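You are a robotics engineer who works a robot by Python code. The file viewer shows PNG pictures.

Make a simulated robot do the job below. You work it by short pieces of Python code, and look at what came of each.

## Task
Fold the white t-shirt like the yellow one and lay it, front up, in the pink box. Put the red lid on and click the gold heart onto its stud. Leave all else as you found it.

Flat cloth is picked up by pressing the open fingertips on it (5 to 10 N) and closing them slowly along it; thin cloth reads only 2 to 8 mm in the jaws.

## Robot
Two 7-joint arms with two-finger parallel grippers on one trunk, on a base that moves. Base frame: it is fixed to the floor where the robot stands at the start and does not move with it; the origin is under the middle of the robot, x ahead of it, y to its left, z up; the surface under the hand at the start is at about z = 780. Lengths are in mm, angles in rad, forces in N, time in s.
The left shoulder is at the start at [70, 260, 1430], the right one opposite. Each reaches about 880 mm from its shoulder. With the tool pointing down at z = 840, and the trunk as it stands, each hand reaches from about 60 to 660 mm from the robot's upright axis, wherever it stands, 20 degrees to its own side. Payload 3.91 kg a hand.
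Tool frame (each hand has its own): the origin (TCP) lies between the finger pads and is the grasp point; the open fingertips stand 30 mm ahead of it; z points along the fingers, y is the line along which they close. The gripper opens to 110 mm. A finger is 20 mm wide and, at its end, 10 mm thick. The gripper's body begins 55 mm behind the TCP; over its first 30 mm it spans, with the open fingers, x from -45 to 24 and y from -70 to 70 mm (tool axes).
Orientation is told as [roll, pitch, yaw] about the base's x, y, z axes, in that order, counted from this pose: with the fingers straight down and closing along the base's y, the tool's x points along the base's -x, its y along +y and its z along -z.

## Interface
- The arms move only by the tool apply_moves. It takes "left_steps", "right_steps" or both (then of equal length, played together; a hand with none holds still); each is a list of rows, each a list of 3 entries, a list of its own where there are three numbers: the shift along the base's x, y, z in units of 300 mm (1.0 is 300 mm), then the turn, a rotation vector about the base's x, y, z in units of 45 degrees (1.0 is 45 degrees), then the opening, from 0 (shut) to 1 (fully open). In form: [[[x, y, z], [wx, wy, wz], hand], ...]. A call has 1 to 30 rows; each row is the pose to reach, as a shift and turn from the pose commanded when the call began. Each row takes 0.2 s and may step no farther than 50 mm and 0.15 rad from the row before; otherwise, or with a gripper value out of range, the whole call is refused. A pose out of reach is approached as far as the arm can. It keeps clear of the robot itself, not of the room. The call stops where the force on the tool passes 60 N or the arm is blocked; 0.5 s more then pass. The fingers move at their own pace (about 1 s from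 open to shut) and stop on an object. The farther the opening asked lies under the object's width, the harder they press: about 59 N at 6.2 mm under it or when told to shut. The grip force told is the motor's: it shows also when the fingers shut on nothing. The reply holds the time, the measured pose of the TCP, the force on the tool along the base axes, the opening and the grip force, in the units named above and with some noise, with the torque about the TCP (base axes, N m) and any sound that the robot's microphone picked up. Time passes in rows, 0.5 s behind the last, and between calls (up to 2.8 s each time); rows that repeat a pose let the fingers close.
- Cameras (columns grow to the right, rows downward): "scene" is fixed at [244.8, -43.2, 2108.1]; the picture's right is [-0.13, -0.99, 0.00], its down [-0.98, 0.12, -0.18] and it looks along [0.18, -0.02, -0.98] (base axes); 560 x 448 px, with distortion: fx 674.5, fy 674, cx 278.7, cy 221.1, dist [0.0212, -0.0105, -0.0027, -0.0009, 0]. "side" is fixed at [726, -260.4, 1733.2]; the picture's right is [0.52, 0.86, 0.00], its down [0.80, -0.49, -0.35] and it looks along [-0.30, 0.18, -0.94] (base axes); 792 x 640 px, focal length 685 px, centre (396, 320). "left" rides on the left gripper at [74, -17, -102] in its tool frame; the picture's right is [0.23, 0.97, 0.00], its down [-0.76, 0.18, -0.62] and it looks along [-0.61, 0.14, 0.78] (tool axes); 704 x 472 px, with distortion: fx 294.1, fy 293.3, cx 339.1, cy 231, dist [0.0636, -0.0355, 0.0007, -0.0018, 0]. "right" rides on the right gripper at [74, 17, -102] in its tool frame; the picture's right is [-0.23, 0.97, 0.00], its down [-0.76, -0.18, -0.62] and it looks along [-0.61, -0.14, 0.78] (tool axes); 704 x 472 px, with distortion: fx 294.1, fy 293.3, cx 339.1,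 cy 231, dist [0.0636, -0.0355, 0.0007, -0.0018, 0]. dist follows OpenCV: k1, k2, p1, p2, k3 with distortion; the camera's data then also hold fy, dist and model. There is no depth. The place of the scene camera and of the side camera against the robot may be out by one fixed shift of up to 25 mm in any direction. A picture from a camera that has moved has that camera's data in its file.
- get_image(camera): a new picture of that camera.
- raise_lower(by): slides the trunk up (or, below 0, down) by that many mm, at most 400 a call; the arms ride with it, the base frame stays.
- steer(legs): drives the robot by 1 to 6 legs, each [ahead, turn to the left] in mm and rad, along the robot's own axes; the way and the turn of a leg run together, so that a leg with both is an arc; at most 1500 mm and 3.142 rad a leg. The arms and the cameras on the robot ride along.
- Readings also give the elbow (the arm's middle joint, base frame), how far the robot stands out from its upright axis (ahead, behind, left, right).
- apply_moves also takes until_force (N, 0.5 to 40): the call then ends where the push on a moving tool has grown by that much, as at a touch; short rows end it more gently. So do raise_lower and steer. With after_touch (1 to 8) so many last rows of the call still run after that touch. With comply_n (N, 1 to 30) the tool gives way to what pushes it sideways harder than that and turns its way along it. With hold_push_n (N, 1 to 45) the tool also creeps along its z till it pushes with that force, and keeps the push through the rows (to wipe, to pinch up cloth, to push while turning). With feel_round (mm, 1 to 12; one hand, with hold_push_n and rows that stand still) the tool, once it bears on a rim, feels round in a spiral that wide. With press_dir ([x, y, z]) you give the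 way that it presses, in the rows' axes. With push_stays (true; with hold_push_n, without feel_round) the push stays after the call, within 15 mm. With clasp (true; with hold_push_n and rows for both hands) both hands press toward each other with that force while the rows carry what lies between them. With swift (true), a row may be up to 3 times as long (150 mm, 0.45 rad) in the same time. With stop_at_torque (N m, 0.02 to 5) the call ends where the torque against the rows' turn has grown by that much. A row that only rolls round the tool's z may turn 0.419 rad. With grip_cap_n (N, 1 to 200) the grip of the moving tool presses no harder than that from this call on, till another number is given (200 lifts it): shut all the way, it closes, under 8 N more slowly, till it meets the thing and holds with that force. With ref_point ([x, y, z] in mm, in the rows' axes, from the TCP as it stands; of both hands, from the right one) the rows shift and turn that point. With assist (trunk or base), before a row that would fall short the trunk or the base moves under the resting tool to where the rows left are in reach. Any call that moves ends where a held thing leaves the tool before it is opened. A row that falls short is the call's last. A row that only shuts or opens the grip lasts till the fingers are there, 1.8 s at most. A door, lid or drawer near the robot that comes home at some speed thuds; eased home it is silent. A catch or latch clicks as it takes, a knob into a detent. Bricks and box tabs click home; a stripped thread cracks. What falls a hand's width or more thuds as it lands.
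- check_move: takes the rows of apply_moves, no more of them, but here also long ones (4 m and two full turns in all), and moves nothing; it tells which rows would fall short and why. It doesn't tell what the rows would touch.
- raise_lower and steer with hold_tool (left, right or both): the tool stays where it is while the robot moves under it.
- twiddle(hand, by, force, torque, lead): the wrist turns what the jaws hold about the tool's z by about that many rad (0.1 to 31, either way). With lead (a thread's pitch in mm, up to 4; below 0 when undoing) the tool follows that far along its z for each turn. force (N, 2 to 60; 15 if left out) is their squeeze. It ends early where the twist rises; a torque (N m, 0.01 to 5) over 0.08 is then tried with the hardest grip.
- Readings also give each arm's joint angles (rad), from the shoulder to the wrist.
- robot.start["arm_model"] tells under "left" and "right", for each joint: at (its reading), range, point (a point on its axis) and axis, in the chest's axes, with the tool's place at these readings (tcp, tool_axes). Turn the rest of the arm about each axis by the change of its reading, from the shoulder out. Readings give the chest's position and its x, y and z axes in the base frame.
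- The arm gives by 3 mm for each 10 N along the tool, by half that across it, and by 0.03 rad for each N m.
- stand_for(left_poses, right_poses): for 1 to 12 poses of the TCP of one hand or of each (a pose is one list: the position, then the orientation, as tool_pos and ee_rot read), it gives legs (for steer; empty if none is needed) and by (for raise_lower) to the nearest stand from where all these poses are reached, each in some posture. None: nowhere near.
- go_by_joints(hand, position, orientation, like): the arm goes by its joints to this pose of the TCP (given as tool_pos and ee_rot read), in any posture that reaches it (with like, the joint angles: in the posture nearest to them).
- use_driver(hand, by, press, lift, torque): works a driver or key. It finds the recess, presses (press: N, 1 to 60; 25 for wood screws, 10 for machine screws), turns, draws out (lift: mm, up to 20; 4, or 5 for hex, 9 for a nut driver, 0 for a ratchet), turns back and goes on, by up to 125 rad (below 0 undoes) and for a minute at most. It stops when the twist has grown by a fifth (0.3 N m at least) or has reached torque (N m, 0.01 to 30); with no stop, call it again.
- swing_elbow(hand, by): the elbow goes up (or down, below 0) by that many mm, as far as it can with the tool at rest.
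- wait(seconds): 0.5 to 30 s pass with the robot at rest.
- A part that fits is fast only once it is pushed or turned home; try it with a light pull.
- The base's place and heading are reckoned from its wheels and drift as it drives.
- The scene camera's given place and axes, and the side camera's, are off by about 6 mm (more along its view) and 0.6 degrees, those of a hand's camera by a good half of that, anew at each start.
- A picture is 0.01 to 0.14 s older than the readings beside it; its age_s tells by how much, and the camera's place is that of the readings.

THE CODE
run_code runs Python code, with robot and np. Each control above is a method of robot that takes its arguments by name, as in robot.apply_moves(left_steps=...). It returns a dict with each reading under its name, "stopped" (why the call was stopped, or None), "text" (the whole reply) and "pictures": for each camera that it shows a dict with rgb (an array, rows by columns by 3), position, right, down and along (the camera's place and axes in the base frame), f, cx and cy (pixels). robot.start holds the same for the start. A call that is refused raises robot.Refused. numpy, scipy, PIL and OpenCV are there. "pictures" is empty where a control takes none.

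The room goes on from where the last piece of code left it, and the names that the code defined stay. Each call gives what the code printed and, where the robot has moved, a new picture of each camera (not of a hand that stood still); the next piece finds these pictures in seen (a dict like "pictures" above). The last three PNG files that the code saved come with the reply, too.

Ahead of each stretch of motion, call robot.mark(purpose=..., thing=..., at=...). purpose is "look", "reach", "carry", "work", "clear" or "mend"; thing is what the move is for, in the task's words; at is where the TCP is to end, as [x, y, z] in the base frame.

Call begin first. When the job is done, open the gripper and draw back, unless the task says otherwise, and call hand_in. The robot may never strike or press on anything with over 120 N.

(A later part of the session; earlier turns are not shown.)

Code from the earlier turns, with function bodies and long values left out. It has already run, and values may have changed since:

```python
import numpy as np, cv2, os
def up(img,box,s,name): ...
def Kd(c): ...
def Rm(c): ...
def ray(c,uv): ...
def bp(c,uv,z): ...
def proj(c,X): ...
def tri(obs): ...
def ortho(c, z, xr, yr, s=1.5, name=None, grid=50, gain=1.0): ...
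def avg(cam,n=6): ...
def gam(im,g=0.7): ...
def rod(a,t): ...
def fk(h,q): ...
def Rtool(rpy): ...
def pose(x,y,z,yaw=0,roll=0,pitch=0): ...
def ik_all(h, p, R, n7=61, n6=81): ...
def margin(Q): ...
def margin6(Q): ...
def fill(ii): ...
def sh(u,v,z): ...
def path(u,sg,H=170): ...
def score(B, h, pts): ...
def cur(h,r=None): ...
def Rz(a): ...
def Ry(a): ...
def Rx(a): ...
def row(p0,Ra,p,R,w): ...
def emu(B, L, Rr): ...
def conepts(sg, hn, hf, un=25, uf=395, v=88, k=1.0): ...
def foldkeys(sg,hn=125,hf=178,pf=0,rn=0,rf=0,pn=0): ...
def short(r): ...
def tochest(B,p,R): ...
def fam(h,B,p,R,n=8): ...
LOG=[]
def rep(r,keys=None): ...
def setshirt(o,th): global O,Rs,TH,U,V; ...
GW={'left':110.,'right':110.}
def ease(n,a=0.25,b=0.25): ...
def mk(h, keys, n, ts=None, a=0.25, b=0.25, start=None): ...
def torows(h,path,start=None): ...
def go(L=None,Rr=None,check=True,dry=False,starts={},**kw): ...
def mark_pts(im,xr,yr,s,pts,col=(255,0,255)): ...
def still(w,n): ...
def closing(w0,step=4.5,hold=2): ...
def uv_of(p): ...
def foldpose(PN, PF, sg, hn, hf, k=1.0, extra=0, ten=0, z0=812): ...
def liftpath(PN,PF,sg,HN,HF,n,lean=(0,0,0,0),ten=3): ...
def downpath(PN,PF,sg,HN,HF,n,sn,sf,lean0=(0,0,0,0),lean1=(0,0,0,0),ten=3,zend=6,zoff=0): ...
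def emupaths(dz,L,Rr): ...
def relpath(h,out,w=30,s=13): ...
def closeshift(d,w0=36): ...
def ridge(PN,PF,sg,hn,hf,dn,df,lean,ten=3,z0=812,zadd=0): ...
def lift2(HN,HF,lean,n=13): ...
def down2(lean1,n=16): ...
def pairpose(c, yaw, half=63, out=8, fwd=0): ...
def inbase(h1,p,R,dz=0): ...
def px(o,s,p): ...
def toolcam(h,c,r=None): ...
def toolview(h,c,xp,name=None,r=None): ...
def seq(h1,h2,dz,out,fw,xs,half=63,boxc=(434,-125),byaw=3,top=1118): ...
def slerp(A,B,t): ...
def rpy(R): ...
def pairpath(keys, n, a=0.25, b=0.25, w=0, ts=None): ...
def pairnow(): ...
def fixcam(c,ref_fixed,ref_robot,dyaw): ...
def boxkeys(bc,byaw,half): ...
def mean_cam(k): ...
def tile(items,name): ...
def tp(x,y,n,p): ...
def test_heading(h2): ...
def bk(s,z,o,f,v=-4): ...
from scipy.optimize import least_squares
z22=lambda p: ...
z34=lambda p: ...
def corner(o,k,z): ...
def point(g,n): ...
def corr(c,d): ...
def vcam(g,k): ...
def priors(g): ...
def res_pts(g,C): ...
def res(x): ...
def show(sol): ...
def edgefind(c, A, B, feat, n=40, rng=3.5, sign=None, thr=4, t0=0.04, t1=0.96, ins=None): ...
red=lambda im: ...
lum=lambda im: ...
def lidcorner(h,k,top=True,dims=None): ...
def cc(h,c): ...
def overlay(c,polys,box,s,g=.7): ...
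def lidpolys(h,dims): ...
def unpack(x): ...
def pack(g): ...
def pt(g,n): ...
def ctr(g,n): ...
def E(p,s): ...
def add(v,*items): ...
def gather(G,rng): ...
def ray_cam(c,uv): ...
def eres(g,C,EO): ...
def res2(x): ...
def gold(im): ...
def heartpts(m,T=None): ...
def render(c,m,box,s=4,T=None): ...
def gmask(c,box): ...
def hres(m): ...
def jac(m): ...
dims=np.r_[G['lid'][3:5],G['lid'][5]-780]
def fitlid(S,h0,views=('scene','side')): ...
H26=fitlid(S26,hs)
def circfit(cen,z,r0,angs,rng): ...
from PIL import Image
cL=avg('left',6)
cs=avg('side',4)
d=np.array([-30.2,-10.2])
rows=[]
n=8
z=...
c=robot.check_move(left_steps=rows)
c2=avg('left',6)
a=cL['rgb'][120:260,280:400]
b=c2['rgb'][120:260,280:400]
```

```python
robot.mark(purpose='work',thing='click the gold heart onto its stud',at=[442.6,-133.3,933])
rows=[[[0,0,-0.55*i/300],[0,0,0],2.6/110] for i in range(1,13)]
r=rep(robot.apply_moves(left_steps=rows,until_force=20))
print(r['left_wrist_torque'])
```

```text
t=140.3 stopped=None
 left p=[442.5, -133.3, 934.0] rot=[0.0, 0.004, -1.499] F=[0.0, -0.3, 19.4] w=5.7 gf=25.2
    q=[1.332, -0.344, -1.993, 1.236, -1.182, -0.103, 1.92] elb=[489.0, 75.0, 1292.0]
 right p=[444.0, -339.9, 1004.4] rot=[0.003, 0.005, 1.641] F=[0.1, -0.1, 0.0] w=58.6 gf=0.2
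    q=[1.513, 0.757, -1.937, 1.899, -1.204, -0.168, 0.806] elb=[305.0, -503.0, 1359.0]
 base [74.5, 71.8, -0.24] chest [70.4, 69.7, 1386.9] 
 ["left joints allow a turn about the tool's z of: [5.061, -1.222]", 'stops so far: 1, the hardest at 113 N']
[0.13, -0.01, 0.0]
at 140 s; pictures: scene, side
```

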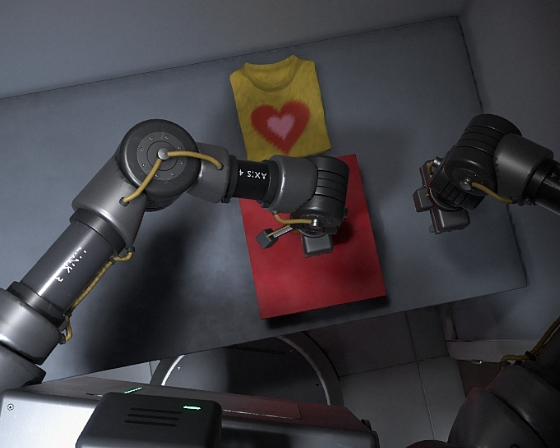

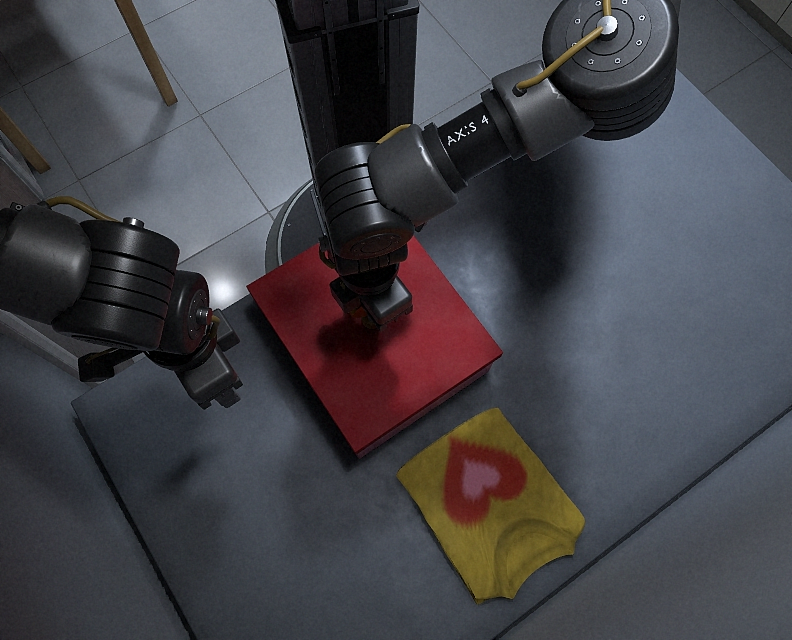

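```python
print(r['text'])
c3=avg('left',6)
a=c2['rgb'][120:260,280:400];b=c3['rgb'][120:260,280:400]
Image.fromarray(np.hstack([a,b])).resize((240*6,140*6),Image.BICUBIC).save('cmp.png')
```

```text
time_s: 140.3
left_tool_pos: [442.5, -133.3, 934.0]
left_ee_rot: [0.0, 0.004, -1.499]
left_contact_force: [0.0, -0.3, 19.4]
left_wrist_torque: [0.13, -0.01, 0.0]
left_gripper_width: 5.7
left_gripper_force: 25.2
left_joint angles: [1.332, -0.344, -1.993, 1.236, -1.182, -0.103, 1.92]
left_elbow: [489.0, 75.0, 1292.0]
right_tool_pos: [444.0, -339.9, 1004.4]
right_ee_rot: [0.003, 0.005, 1.641]
right_contact_force: [0.1, -0.1, 0.0]
right_wrist_torque: [0.01, 0.01, -0.01]
right_gripper_width: 58.6
right_gripper_force: 0.2
right_joint angles: [1.513, 0.757, -1.937, 1.899, -1.204, -0.168, 0.806]
right_elbow: [305.0, -503.0, 1359.0]
left joints allow a turn about the tool's z of: [5.061, -1.222]
trunk travel left (down, up): [-896.0, 44.0]
robot x, y, heading: [74.5, 71.8, -0.24]
stands out: [530.0, 280.0, 330.0, 580.0]
chest position: [70.4, 69.7, 1386.9]
chest axes: [[0.9709, -0.2396, 0.0012], [0.2396, 0.9709, -0.0003], [-0.0011, 0.0005, 1.0]]
stops so far: 1, the hardest at 113 N
at 141 s; pictures: cmp.png
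```

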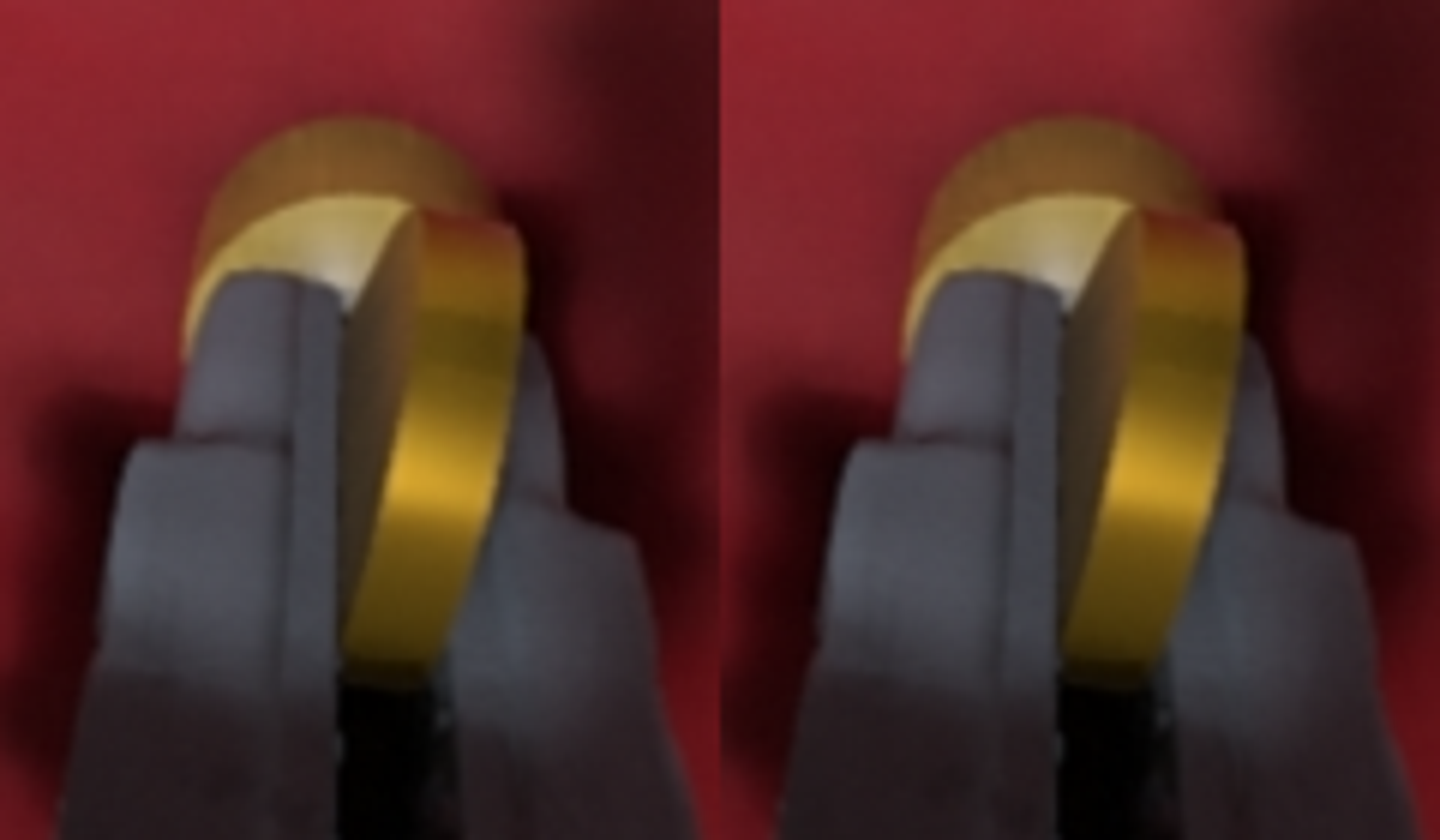

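```python
rows=[[[0,0,-0.55*i/300],[0,0,0],2.6/110] for i in range(1,13)]
r=rep(robot.apply_moves(left_steps=rows,until_force=17))
print(r['left_wrist_torque'])
c4=avg('left',4)
a=c3['rgb'][120:260,280:400];b=c4['rgb'][120:260,280:400]
Image.fromarray(np.hstack([a,b])).resize((240*6,140*6),Image.BICUBIC).save('cmp.png')
```

```text
t=143.1 stopped=None
 left p=[442.6, -133.7, 931.9] rot=[0.002, 0.0, -1.499] F=[0.2, 1.2, 31.4] w=5.7 gf=24.9
    q=[1.326, -0.346, -1.997, 1.225, -1.176, -0.105, 1.913] elb=[488.0, 75.0, 1289.9]
 right p=[443.4, -339.3, 1005.1] rot=[0.003, 0.005, 1.641] F=[0.0, 0.0, -0.1] w=58.6 gf=0.2
    q=[1.513, 0.757, -1.937, 1.901, -1.204, -0.168, 0.808] elb=[305.0, -503.0, 1359.0]
 base [74.5, 71.8, -0.24] chest [69.4, 70.3, 1386.9] 
 ["left joints allow a turn about the tool's z of: [5.061, -1.222]", 'stops so far: 1, the hardest at 113 N']
[0.09, -0.01, 0.01]
at 143 s; pictures: scene, side, cmp.png
```

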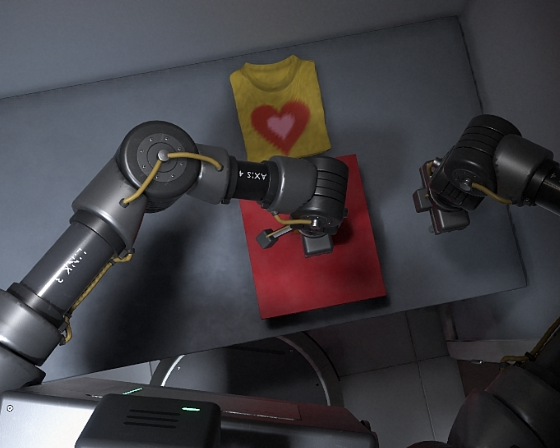

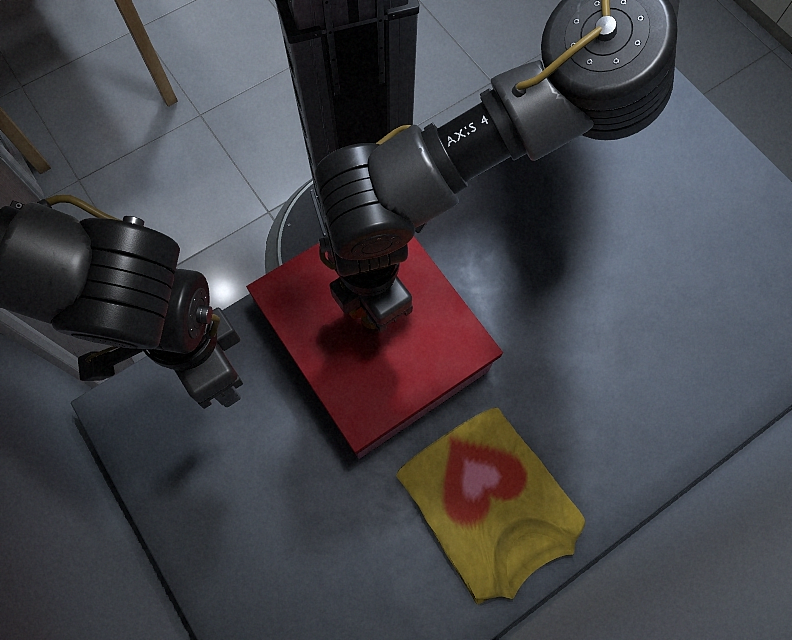

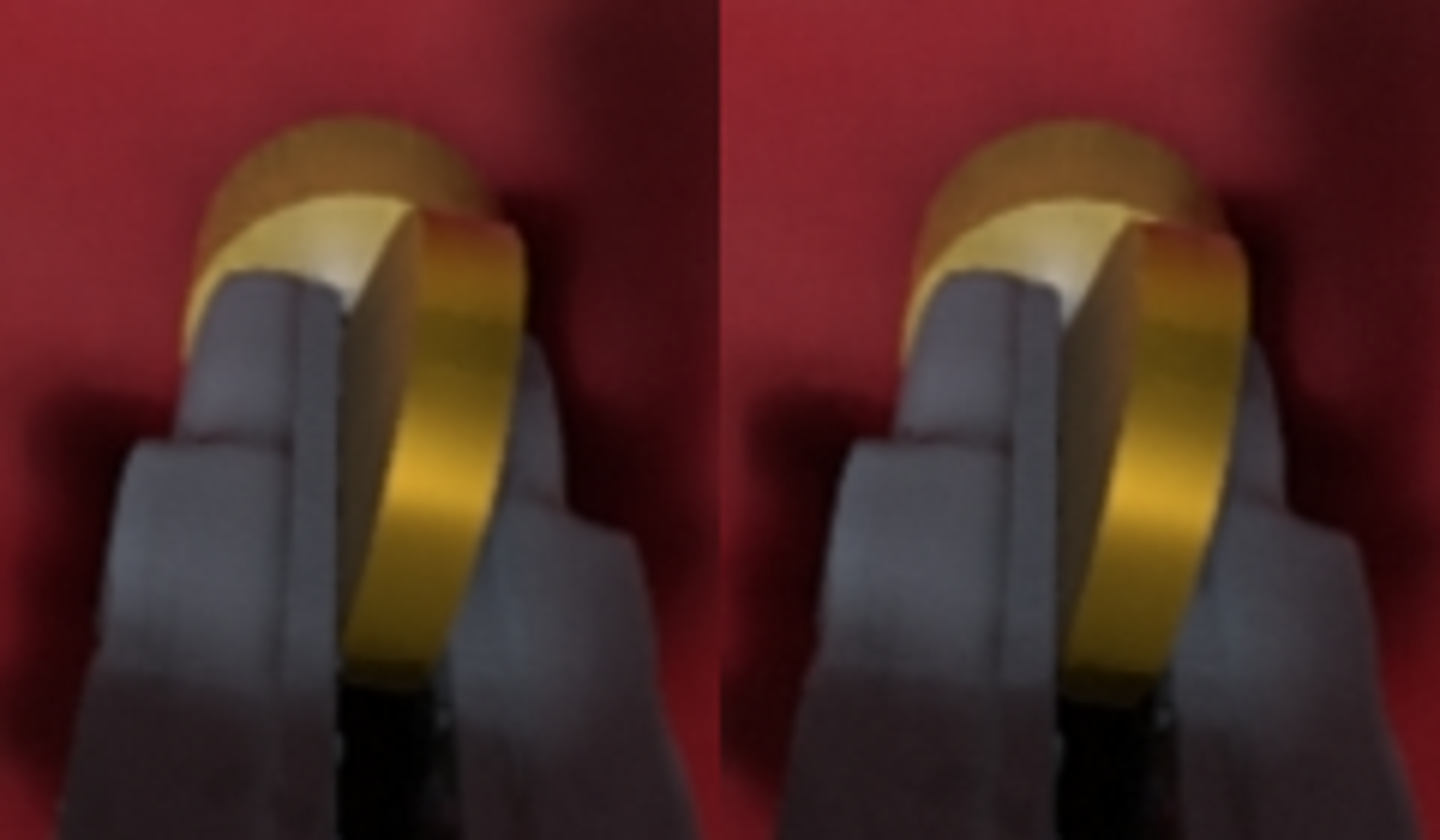

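```python
for q in LOG[-3:]:
    print([l for l in q['text'].split('\n') if not l.startswith(('left_','right_','chest','stands','robot x','trunk'))], [k for k in q.keys() if 'sound' in k.lower() or 'heard' in k.lower() or 'mic' in k.lower()])
allk=set()
for q in LOG: allk|=set(q.keys())
print(allk)
cR=avg('right',10)
Image.fromarray(gam(cR['rgb'],0.7)).resize((1408,944),Image.BICUBIC).save('R.png')
uv=proj(cc('right',cR),[[443.9,-135.1,878]])[0];print(uv)
u,v=int(uv[0]),int(uv[1])
up(gam(cR['rgb'],0.7),(max(u-50,0),max(v-70,0),u+50,v+30),10,'R2.png')
```

```text
['time_s: 137.5', "left joints allow a turn about the tool's z of: [5.061, -1.222]", 'stops so far: 1, the hardest at 113 N'] []
['time_s: 140.3', "left joints allow a turn about the tool's z of: [5.061, -1.222]", 'stops so far: 1, the hardest at 113 N'] []
['time_s: 143.1', "left joints allow a turn about the tool's z of: [5.061, -1.222]", 'stops so far: 1, the hardest at 113 N'] []
{'left_contact_force', "right joints allow a turn about the tool's z of", 'right_elbow', 'left_gripper_width', 'right_gripper_force', 'stopped', "left joints allow a turn about the tool's z of", 'left_joint angles', 'left_gripper_force', 'left_ee_rot', 'robot x, y, heading', 'right_wrist_torque', 'stands out', 'right_gripper_width', 'right_contact_force', 'right_mean force', 'trunk travel left (down, up)', 'left_mean force', 'right_tool_pos', 'left_wrist_torque', 'pictures', 'chest axes', 'stopped in row 6 (right hand)', 'chest position', 'stops so far', 'right_ee_rot', 'left_elbow', 'left_tool_pos', 'right_joint angles', 'text', 'stopped in row 14 (right hand)', 'stopped in row 5 (right hand)', 'time_s'}
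[370.347 291.6  ]
at 143 s; pictures: R.png, R2.png
```

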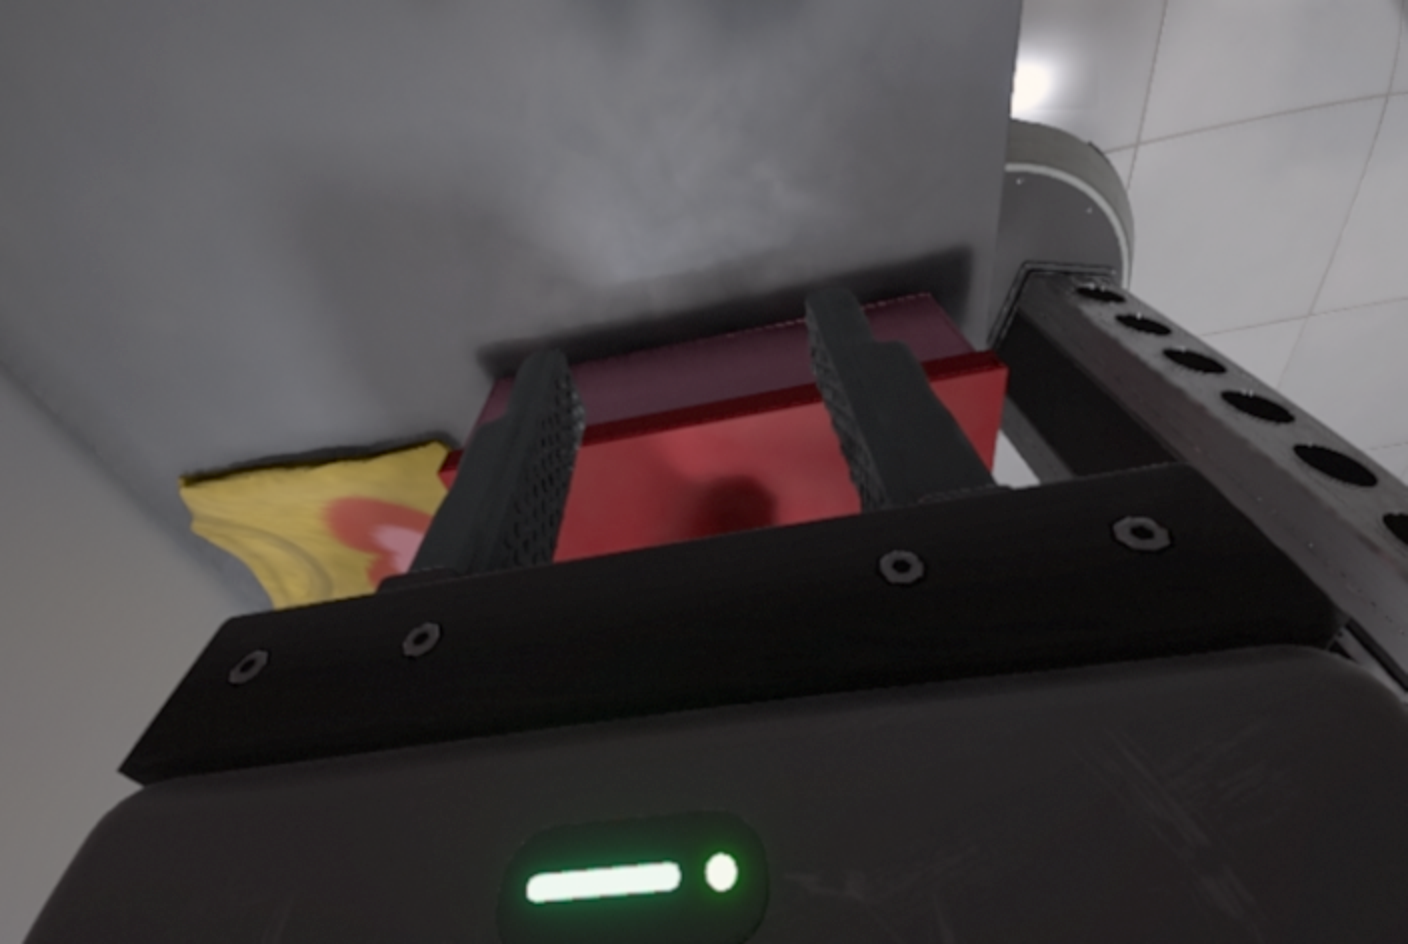

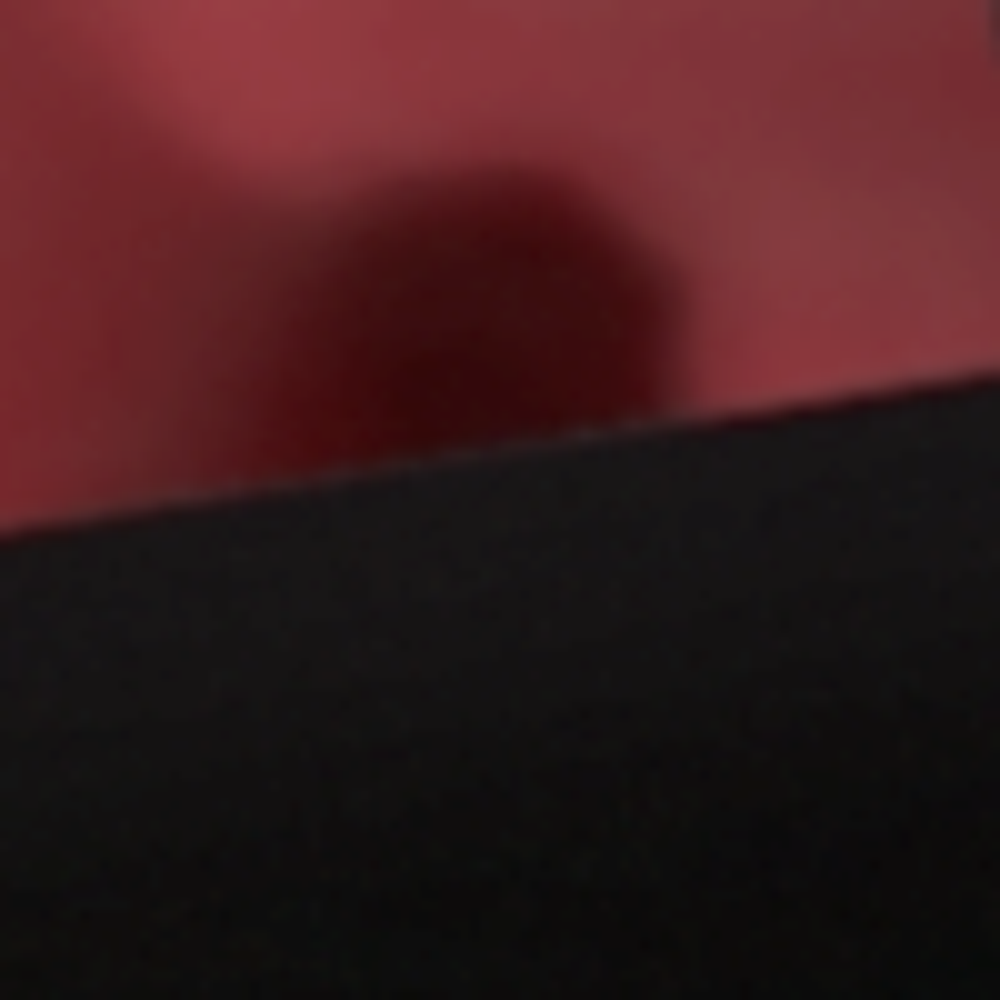

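```python
print(H26,dims)
def lidrel(pic,h0=H26,show=False):
    c=cc('left',pic);h=np.array(h0,float).copy()
    for rng in (5,3,2):
        EO=[]
        for s in 'FRLN':
            a,b=E('',s)[0]
            P_=edgefind(c,lidcorner(h,a,True,dims),lidcorner(h,b,True,dims),red,n=160,rng=rng,sign=1,thr=6,ins=h[:3],t0=.02,t1=.98)
            if len(P_)>5:
                # keep what is above the gripper body and away from the fingers
                k=P_[:,1]<(240+(P_[:,0]-100)*0.125)
                P_=P_[k]
            if len(P_)>5: EO.append((c,a,b,ray_cam(c,P_),s))
        def f(x):
            hh=h.copy();hh[[0,2,5]]=x
            o=[]
            for c_,a,b,r_,s in EO:
                R=Rm(c_);n=np.cross(R@(lidcorner(hh,a,True,dims)-c_['position']),R@(lidcorner(hh,b,True,dims)-c_['position']));o.append(r_@n/np.linalg.norm(n[:2])*c_['f'])
            return np.concatenate(o)
        so=least_squares(f,h[[0,2,5]],loss='soft_l1',f_scale=.2,x_scale='jac');h[[0,2,5]]=so.x
    return h,np.std(so.fun),[(e[4],len(e[3])) for e in EO],c['position'][2]-h[2]
for nm,p in [('hover',cL),('5N',c2),('19N',c3),('31N',c4)]:
    h,sd,ns,dz=lidrel(p);print(nm,h.round(3),round(sd,2),ns,'cam above lid %.2f'%dz,'cam z %.2f'%cc('left',p)['position'][2])
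import cv2
def shift(a,b,box):
    x0,y0,x1,y1=box
    fa=(a['rgb'][...,1].astype(np.float32)-a['rgb'][...,2])[y0:y1,x0:x1];fb=(b['rgb'][...,1].astype(np.float32)-b['rgb'][...,2])[y0:y1,x0:x1]
    W=np.eye(2,3,dtype=np.float32)
    _,W=cv2.findTransformECC(fa,fb,W,cv2.MOTION_TRANSLATION,(3,200,1e-6),None,1)
    return W[:,2]
for nm,p in [('5N',c2),('19N',c3),('31N',c4)]:
    print(nm,'lobe',shift(cL,p,(349,150,372,200)),'foot top',shift(cL,p,(318,148,346,160)))
c=cc('left',c4);p4,R4=cur('left')
for nm,X in [('lobe',p4+[1,27,-8]),('foot top',p4+[0,15,-38.6])]:
    u=proj(c,[X,X+[0,0,1]]);print(nm,u[0],u[1]-u[0])
```

```text
[ 442.577 -135.438  879.228   -0.002   -0.027    0.059] [273.327 234.399  19.264]
hover [ 441.568 -135.438  878.959   -0.002   -0.027    0.059] 0.25 [('F', 139), ('R', 7), ('N', 109)] cam above lid 187.89 cam z 1066.85
5N [ 441.329 -135.438  877.759   -0.002   -0.027    0.058] 0.09 [('F', 132), ('N', 98)] cam above lid 159.60 cam z 1037.36
19N [ 441.539 -135.438  877.257   -0.002   -0.027    0.058] 0.09 [('F', 131), ('N', 98)] cam above lid 159.41 cam z 1036.66
31N [ 441.342 -135.438  877.047   -0.002   -0.027    0.057] 0.1 [('F', 128), ('N', 97)] cam above lid 157.42 cam z 1034.47
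5N lobe [ 0.086 -0.034] foot top [0.46  0.158]
19N lobe [ 0.127 -0.126] foot top [-0.055  0.229]
31N lobe [0.57  2.112] foot top [0.251 0.909]
lobe [358.42  153.039] [0.133 1.062]
foot top [345.229 148.777] [0.036 0.817]
at 143 s; pictures: none, as the robot has not moved
```

```python
rows=[[[0,0,-0.6*i/300],[0,0,0],2.6/110] for i in range(1,25)]
r=rep(robot.apply_moves(left_steps=rows,until_force=14))
print(r['left_wrist_torque'])
c5=avg('left',4)
a=c4['rgb'][120:260,280:400];b=c5['rgb'][120:260,280:400]
Image.fromarray(np.hstack([a,b])).resize((240*6,140*6),Image.BICUBIC).save('cmp.png')
h,sd,ns,dz=lidrel(c5);print(h.round(3),round(sd,2),ns,'cam above lid %.2f'%dz)
```

```text
t=145.6 stopped=stopped in row 10 (left hand): the force on the tool changed by as much as was asked; the commanded pose now lies on the row's line, as far along as the tool got
 left p=[444.4, -135.2, 931.9] rot=[0.003, -0.002, -1.499] F=[1.0, -1.0, 1.6] w=5.7 gf=25.9
    q=[1.326, -0.344, -1.99, 1.227, -1.18, -0.11, 1.911] elb=[489.0, 75.0, 1290.0]
 right p=[444.5, -340.2, 1005.0] rot=[0.003, 0.004, 1.641] F=[-0.2, -0.1, 0.2] w=58.6 gf=0.0
    q=[1.517, 0.759, -1.936, 1.902, -1.206, -0.166, 0.81] elb=[305.0, -503.0, 1359.0]
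 base [74.6, 71.8, -0.24] chest [71.0, 69.2, 1386.4] 
 ["left joints allow a turn about the tool's z of: [5.061, -1.222]", 'heard: snap', 'stops so far: 1, the hardest at 113 N', "stopped in row 10 (left hand): the force on the tool changed by as much as was asked; the commanded pose now lies on the row's line, as far along as the tool got"]
[0.07, 0.09, 0.01]
[ 443.088 -135.438  878.039   -0.002   -0.027    0.058] 0.09 [('F', 127), ('N', 96)] cam above lid 156.14
at 146 s; pictures: scene, side, cmp.png
```

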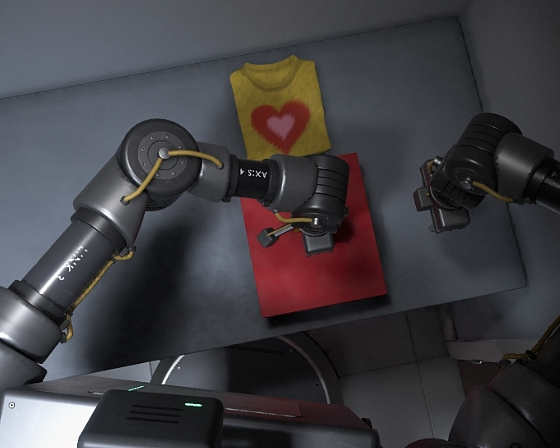

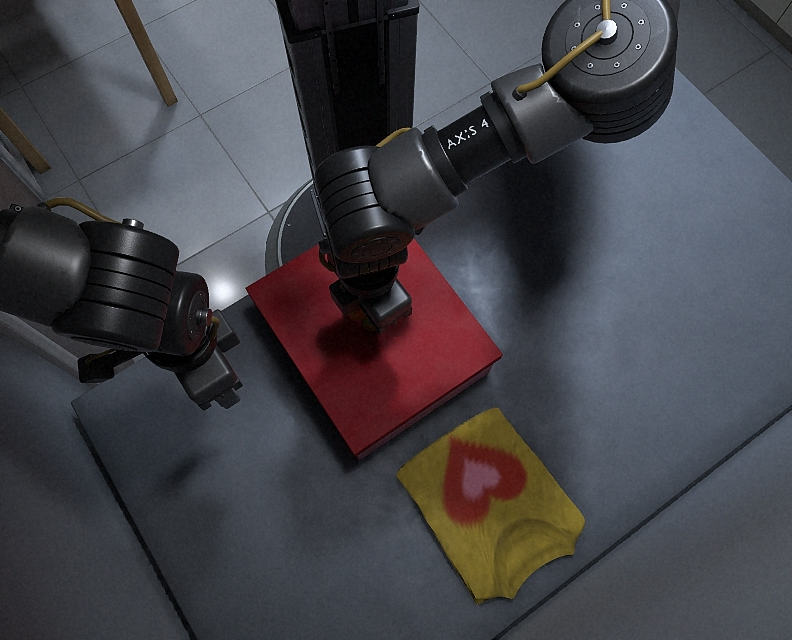

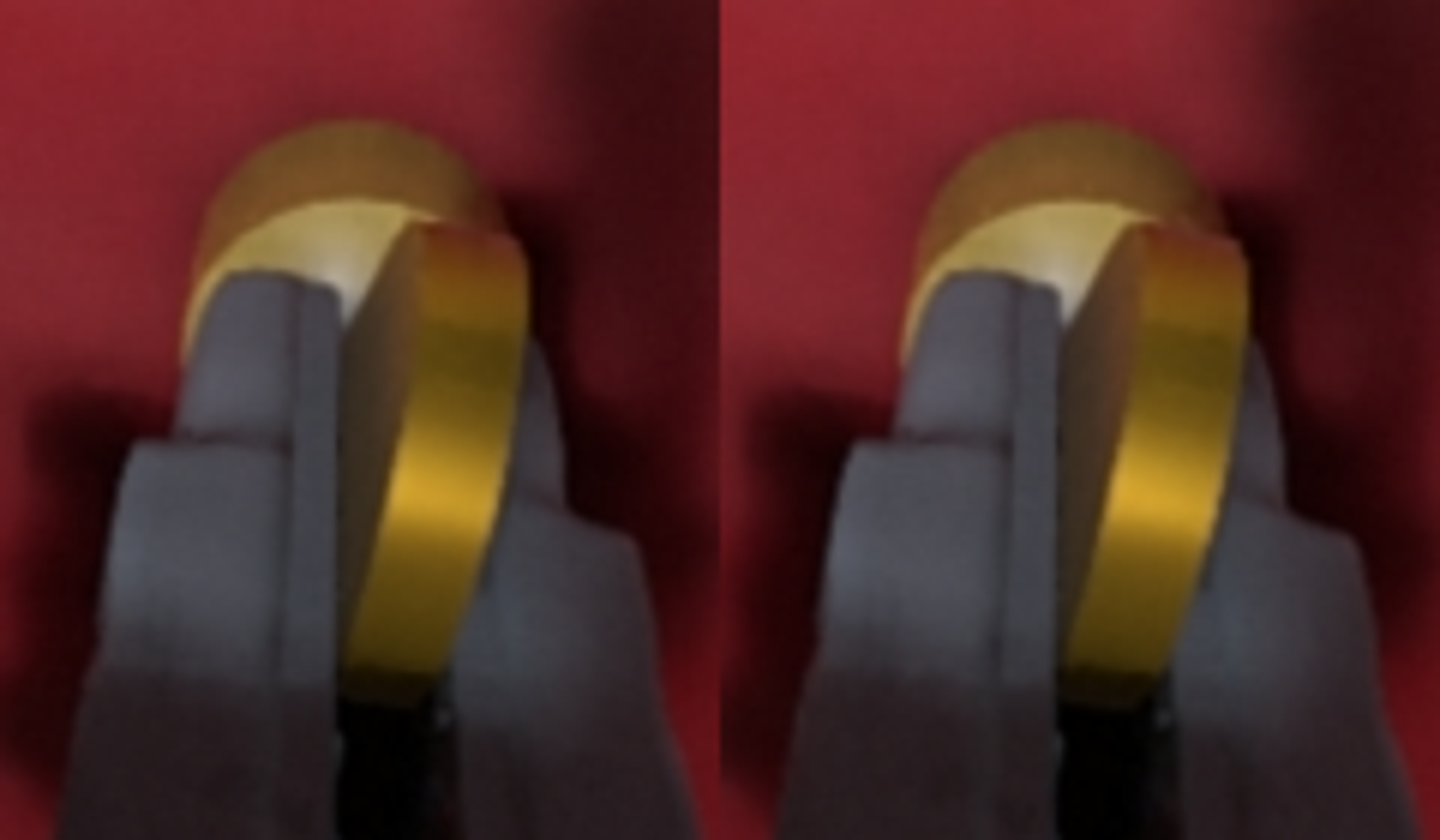

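```python
robot.mark(purpose='work',thing='gold heart: light pull to check that it holds',at=[444.4,-135.2,935])
rows=[[[0,0,z/300],[0,0,0],2.6/110] for z in (0.8,1.6,2.4,3.0,3.4)]
r=rep(robot.apply_moves(left_steps=rows))
c6=avg('left',6)
h,sd,ns,dz=lidrel(c6);print(h.round(3),round(sd,2),ns,'cam above lid %.2f'%dz)
print('lobe',shift(c5,c6,(349,150,372,200)))
```

```text
t=146.7 stopped=None
 left p=[444.7, -135.6, 933.2] rot=[0.003, 0.0, -1.501] F=[-0.2, -0.2, -1.3] w=5.7 gf=26.0
    q=[1.328, -0.344, -1.988, 1.229, -1.183, -0.11, 1.913] elb=[489.0, 75.0, 1291.0]
 right p=[445.1, -340.5, 1004.3] rot=[0.005, 0.004, 1.641] F=[0.0, -0.2, 0.2] w=58.6 gf=0.1
    q=[1.515, 0.757, -1.937, 1.901, -1.204, -0.166, 0.808] elb=[305.0, -503.0, 1359.0]
 base [74.5, 71.8, -0.24] chest [71.8, 68.6, 1386.7] 
 ["left joints allow a turn about the tool's z of: [5.061, -1.222]", 'stops so far: 1, the hardest at 113 N']
[ 443.557 -135.438  879.303   -0.002   -0.027    0.057] 0.12 [('F', 126), ('N', 97)] cam above lid 156.27
lobe [-0.019  0.005]
at 147 s; pictures: scene, side
```

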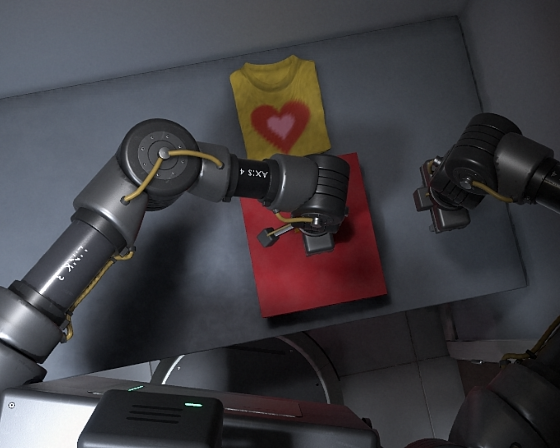

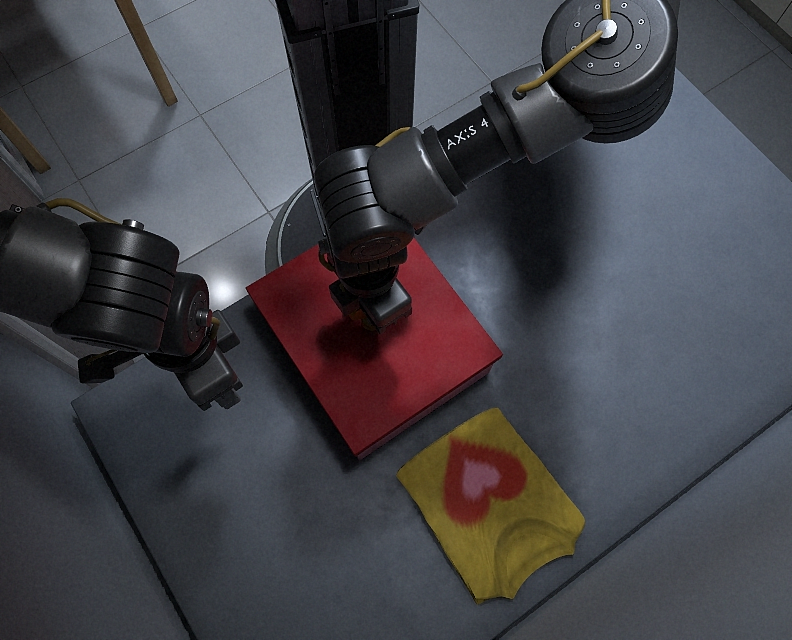

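```python
robot.mark(purpose='work',thing='set the red lid with the heart back down',at=[443.7,-134.6,931.8])
rows=[[[x/300,y/300,z/300],[0,0,0],2.6/110] for x,y,z in ((-.6,.6,-.6),(-1,1,-1.8),(-1,1,-3.0),(-1,1,-3.9))]
r=rep(robot.apply_moves(left_steps=rows))
if r['stopped'] is None and 0.5<r['left_contact_force'][2]<8:
    robot.mark(purpose='clear',thing='gold heart',at=[470,70,1020])
    p,R=cur('left')
    L=[(p+[0,0,0.0],R,20),(p+[0,0,0.3],R,34),(p+[0,0,2],R,44)]
    GW['left']=44
    L+=mk('left',[(p+[0,3,55],R,50),(p+[8,60,84],R,55),([470,70,1020],Rz(0.2)@R,60)],11,start=(p+[0,0,2],R))
    GW['left']=2.6
    r=go(L=L)
```

```text
t=147.7 stopped=None
 left p=[443.4, -134.1, 931.9] rot=[0.002, 0.0, -1.499] F=[0.4, 0.5, 5.9] w=5.7 gf=25.8
    q=[1.323, -0.342, -1.99, 1.232, -1.182, -0.113, 1.913] elb=[489.0, 76.0, 1290.0]
 right p=[444.6, -340.0, 1004.4] rot=[0.005, 0.005, 1.641] F=[0.1, 0.0, 0.2] w=58.6 gf=0.1
    q=[1.515, 0.757, -1.937, 1.901, -1.204, -0.166, 0.808] elb=[305.0, -503.0, 1359.0]
 base [74.5, 71.8, -0.24] chest [71.2, 69.3, 1386.9] 
 ["left joints allow a turn about the tool's z of: [5.061, -1.222]", 'stops so far: 1, the hardest at 113 N']
t=151.7 stopped=None
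 left p=[470.0, 70.2, 1018.2] rot=[0.004, 0.0, -1.304] F=[-0.1, -0.4, 0.0] w=59.7 gf=0.1
    q=[1.543, 0.199, -1.955, 2.072, -1.241, -0.211, 2.353] elb=[578.0, 260.0, 1365.0]
 right p=[445.1, -340.3, 1003.9] rot=[0.005, 0.004, 1.641] F=[-0.1, -0.3, -0.2] w=58.6 gf=0.0
    q=[1.513, 0.757, -1.937, 1.901, -1.204, -0.168, 0.808] elb=[305.0, -503.0, 1359.0]
 base [74.5, 71.8, -0.24] chest [71.9, 68.9, 1387.0] 
 ["left joints allow a turn about the tool's z of: [5.411, -0.698]", 'stops so far: 1, the hardest at 113 N']
at 152 s; pictures: scene, left, side
```

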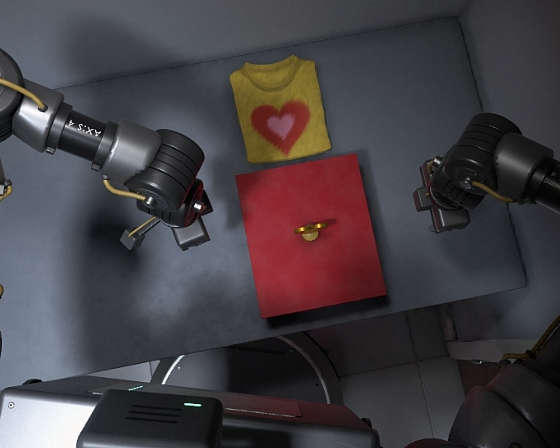

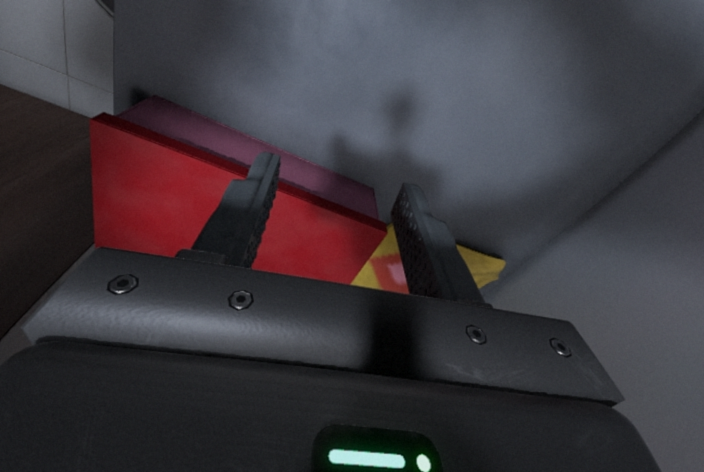

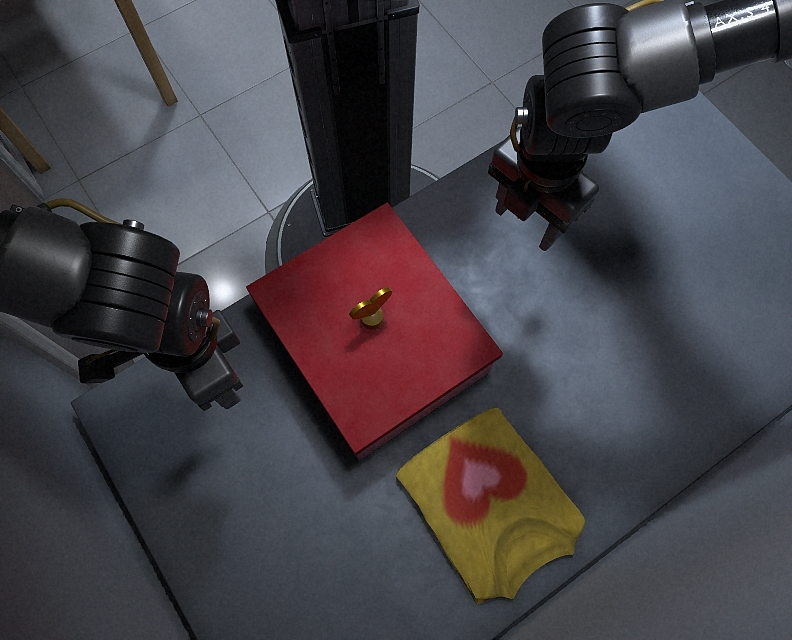

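```python
FS={k:avg(k,8) for k in ('scene','side','left','right')}
def fit_all(S,h0):
    spec={'scene':'FRLN','side':'RNL','left':'N','right':''};h=np.array(h0,float)
    for rng in (3,2):
        EO=[]
        for v in spec:
            c=cc(v,S[v])
            for s in spec[v]:
                a,b=E('',s)[0];P_=edgefind(c,lidcorner(h,a,True,dims),lidcorner(h,b,True,dims),red,n=50,rng=rng,sign=1,thr=5,ins=h[:3])
                if len(P_)>5: EO.append((c,a,b,ray_cam(c,P_)))
        def f(h):
            o=[]
            for c,a,b,r_ in EO:
                R=Rm(c);n=np.cross(R@(lidcorner(h,a,True,dims)-c['position']),R@(lidcorner(h,b,True,dims)-c['position']));o.append(r_@n/np.linalg.norm(n[:2])*c['f'])
            return np.concatenate(o)
        h=least_squares(f,h,loss='soft_l1',f_scale=.2,x_scale='jac').x
    return h
print('before',H26,'now',fitlid(FS,np.array(H26)))
up(gam(FS['left']['rgb'],0.6),(70,70,420,260),4,'fl.png')
up(gam(FS['right']['rgb'],0.6),(200,120,520,280),4,'fr.png')
s0=robot.start['pictures']['scene']['rgb']
Image.fromarray(np.hstack([gam(s0,.7),gam(FS['scene']['rgb'],.7)])).resize((1680,672),Image.BICUBIC).save('fs.png')
```

```text
before [ 442.577 -135.438  879.228   -0.002   -0.027    0.059] now [ 443.562 -136.591  879.162   -0.002   -0.026    0.058]
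at 152 s; pictures: fl.png, fr.png, fs.png
```

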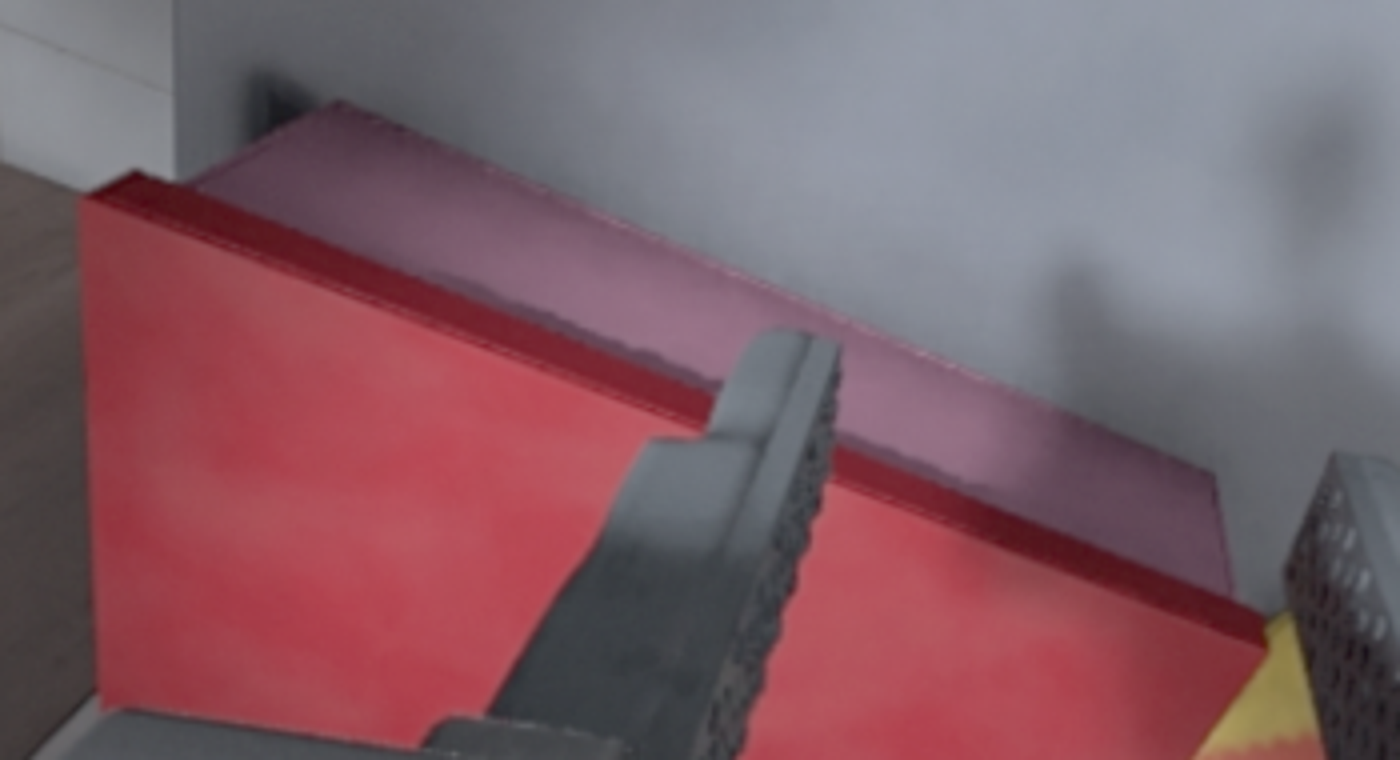

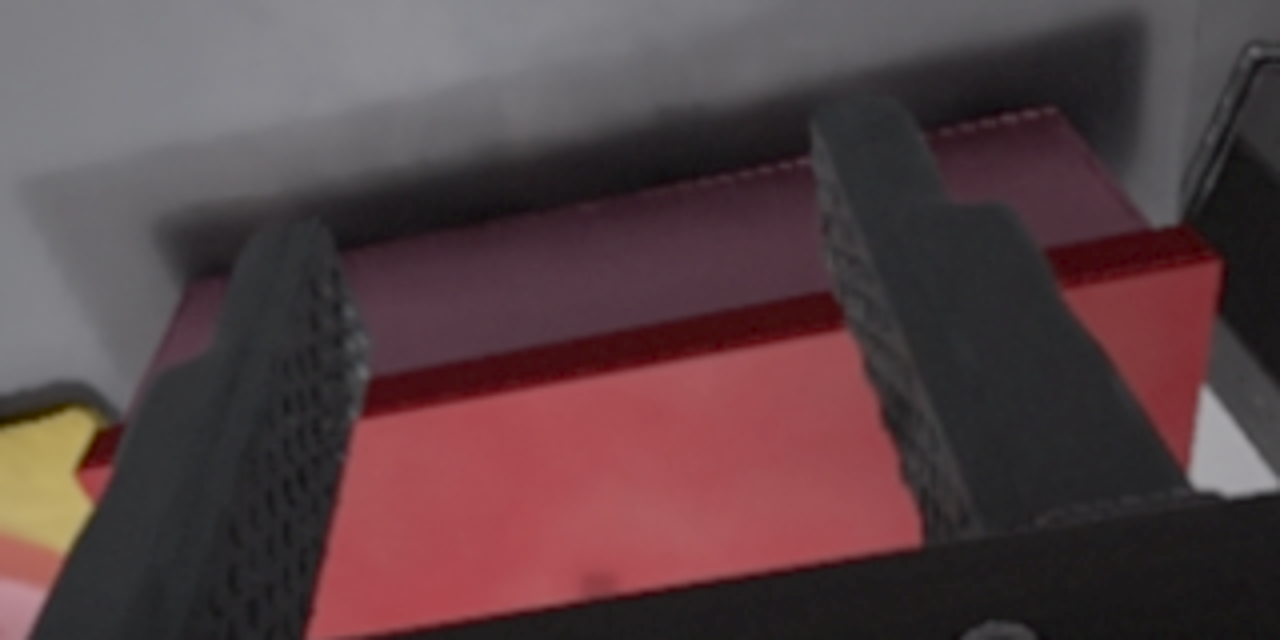

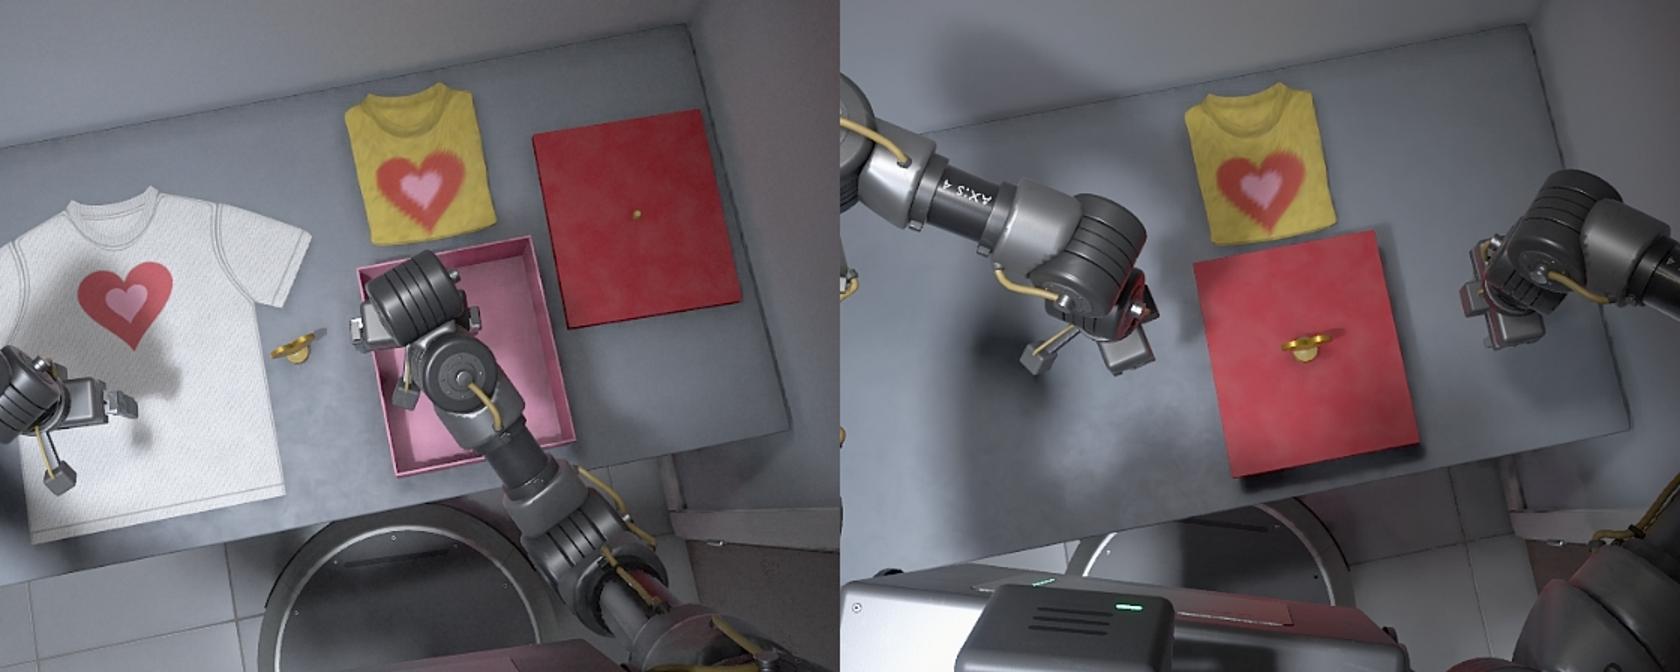

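```python
def side_h(cam,bot,top,off):
    c=cc(cam,FS[cam]);o=np.array(c['position'])
    B=bp(c,np.array(bot,float),780.)
    d=B[1]-B[0];d/=np.linalg.norm(d);n=np.cross(d,[0,0,1]);n*=np.sign(n@(o-B[0]))
    v=ray(c,np.array(top,float));t=((B[0]+n*off-o)@n)/(v@n);X=o+v*t[:,None]
    print(cam,'box foot',B.round(1).tolist(),'len %.1f'%np.linalg.norm(B[1]-B[0]),'lid corners',X.round(1).tolist(),'len %.1f'%np.linalg.norm(X[1]-X[0]))
f=lambda p,o:(p[0]/4+o[0]-.5,p[1]/4+o[1]-.5)
side_h('left',[f((340,100),(70,70)),f((1215,472),(70,70))],[f((80,197),(70,70)),f((1265,647),(70,70))],4)
side_h('right',[f((1058,107),(200,120)),f((188,280),(200,120))],[f((1222,262),(200,120)),f((78,468),(200,120))],4)
```

```text
left box foot [[306.0, -32.2, 780.0], [570.5, -15.6, 780.0]] len 265.0 lid corners [[300.9, -28.5, 876.5], [572.9, -11.4, 876.2]] len 272.6
right box foot [[318.0, -256.7, 780.0], [584.5, -243.0, 780.0]] len 266.8 lid corners [[314.9, -260.8, 877.3], [586.4, -246.9, 878.2]] len 271.8
at 152 s; pictures: none, as the robot has not moved
```

Request:
hand_in()

```text
Handed in.
```

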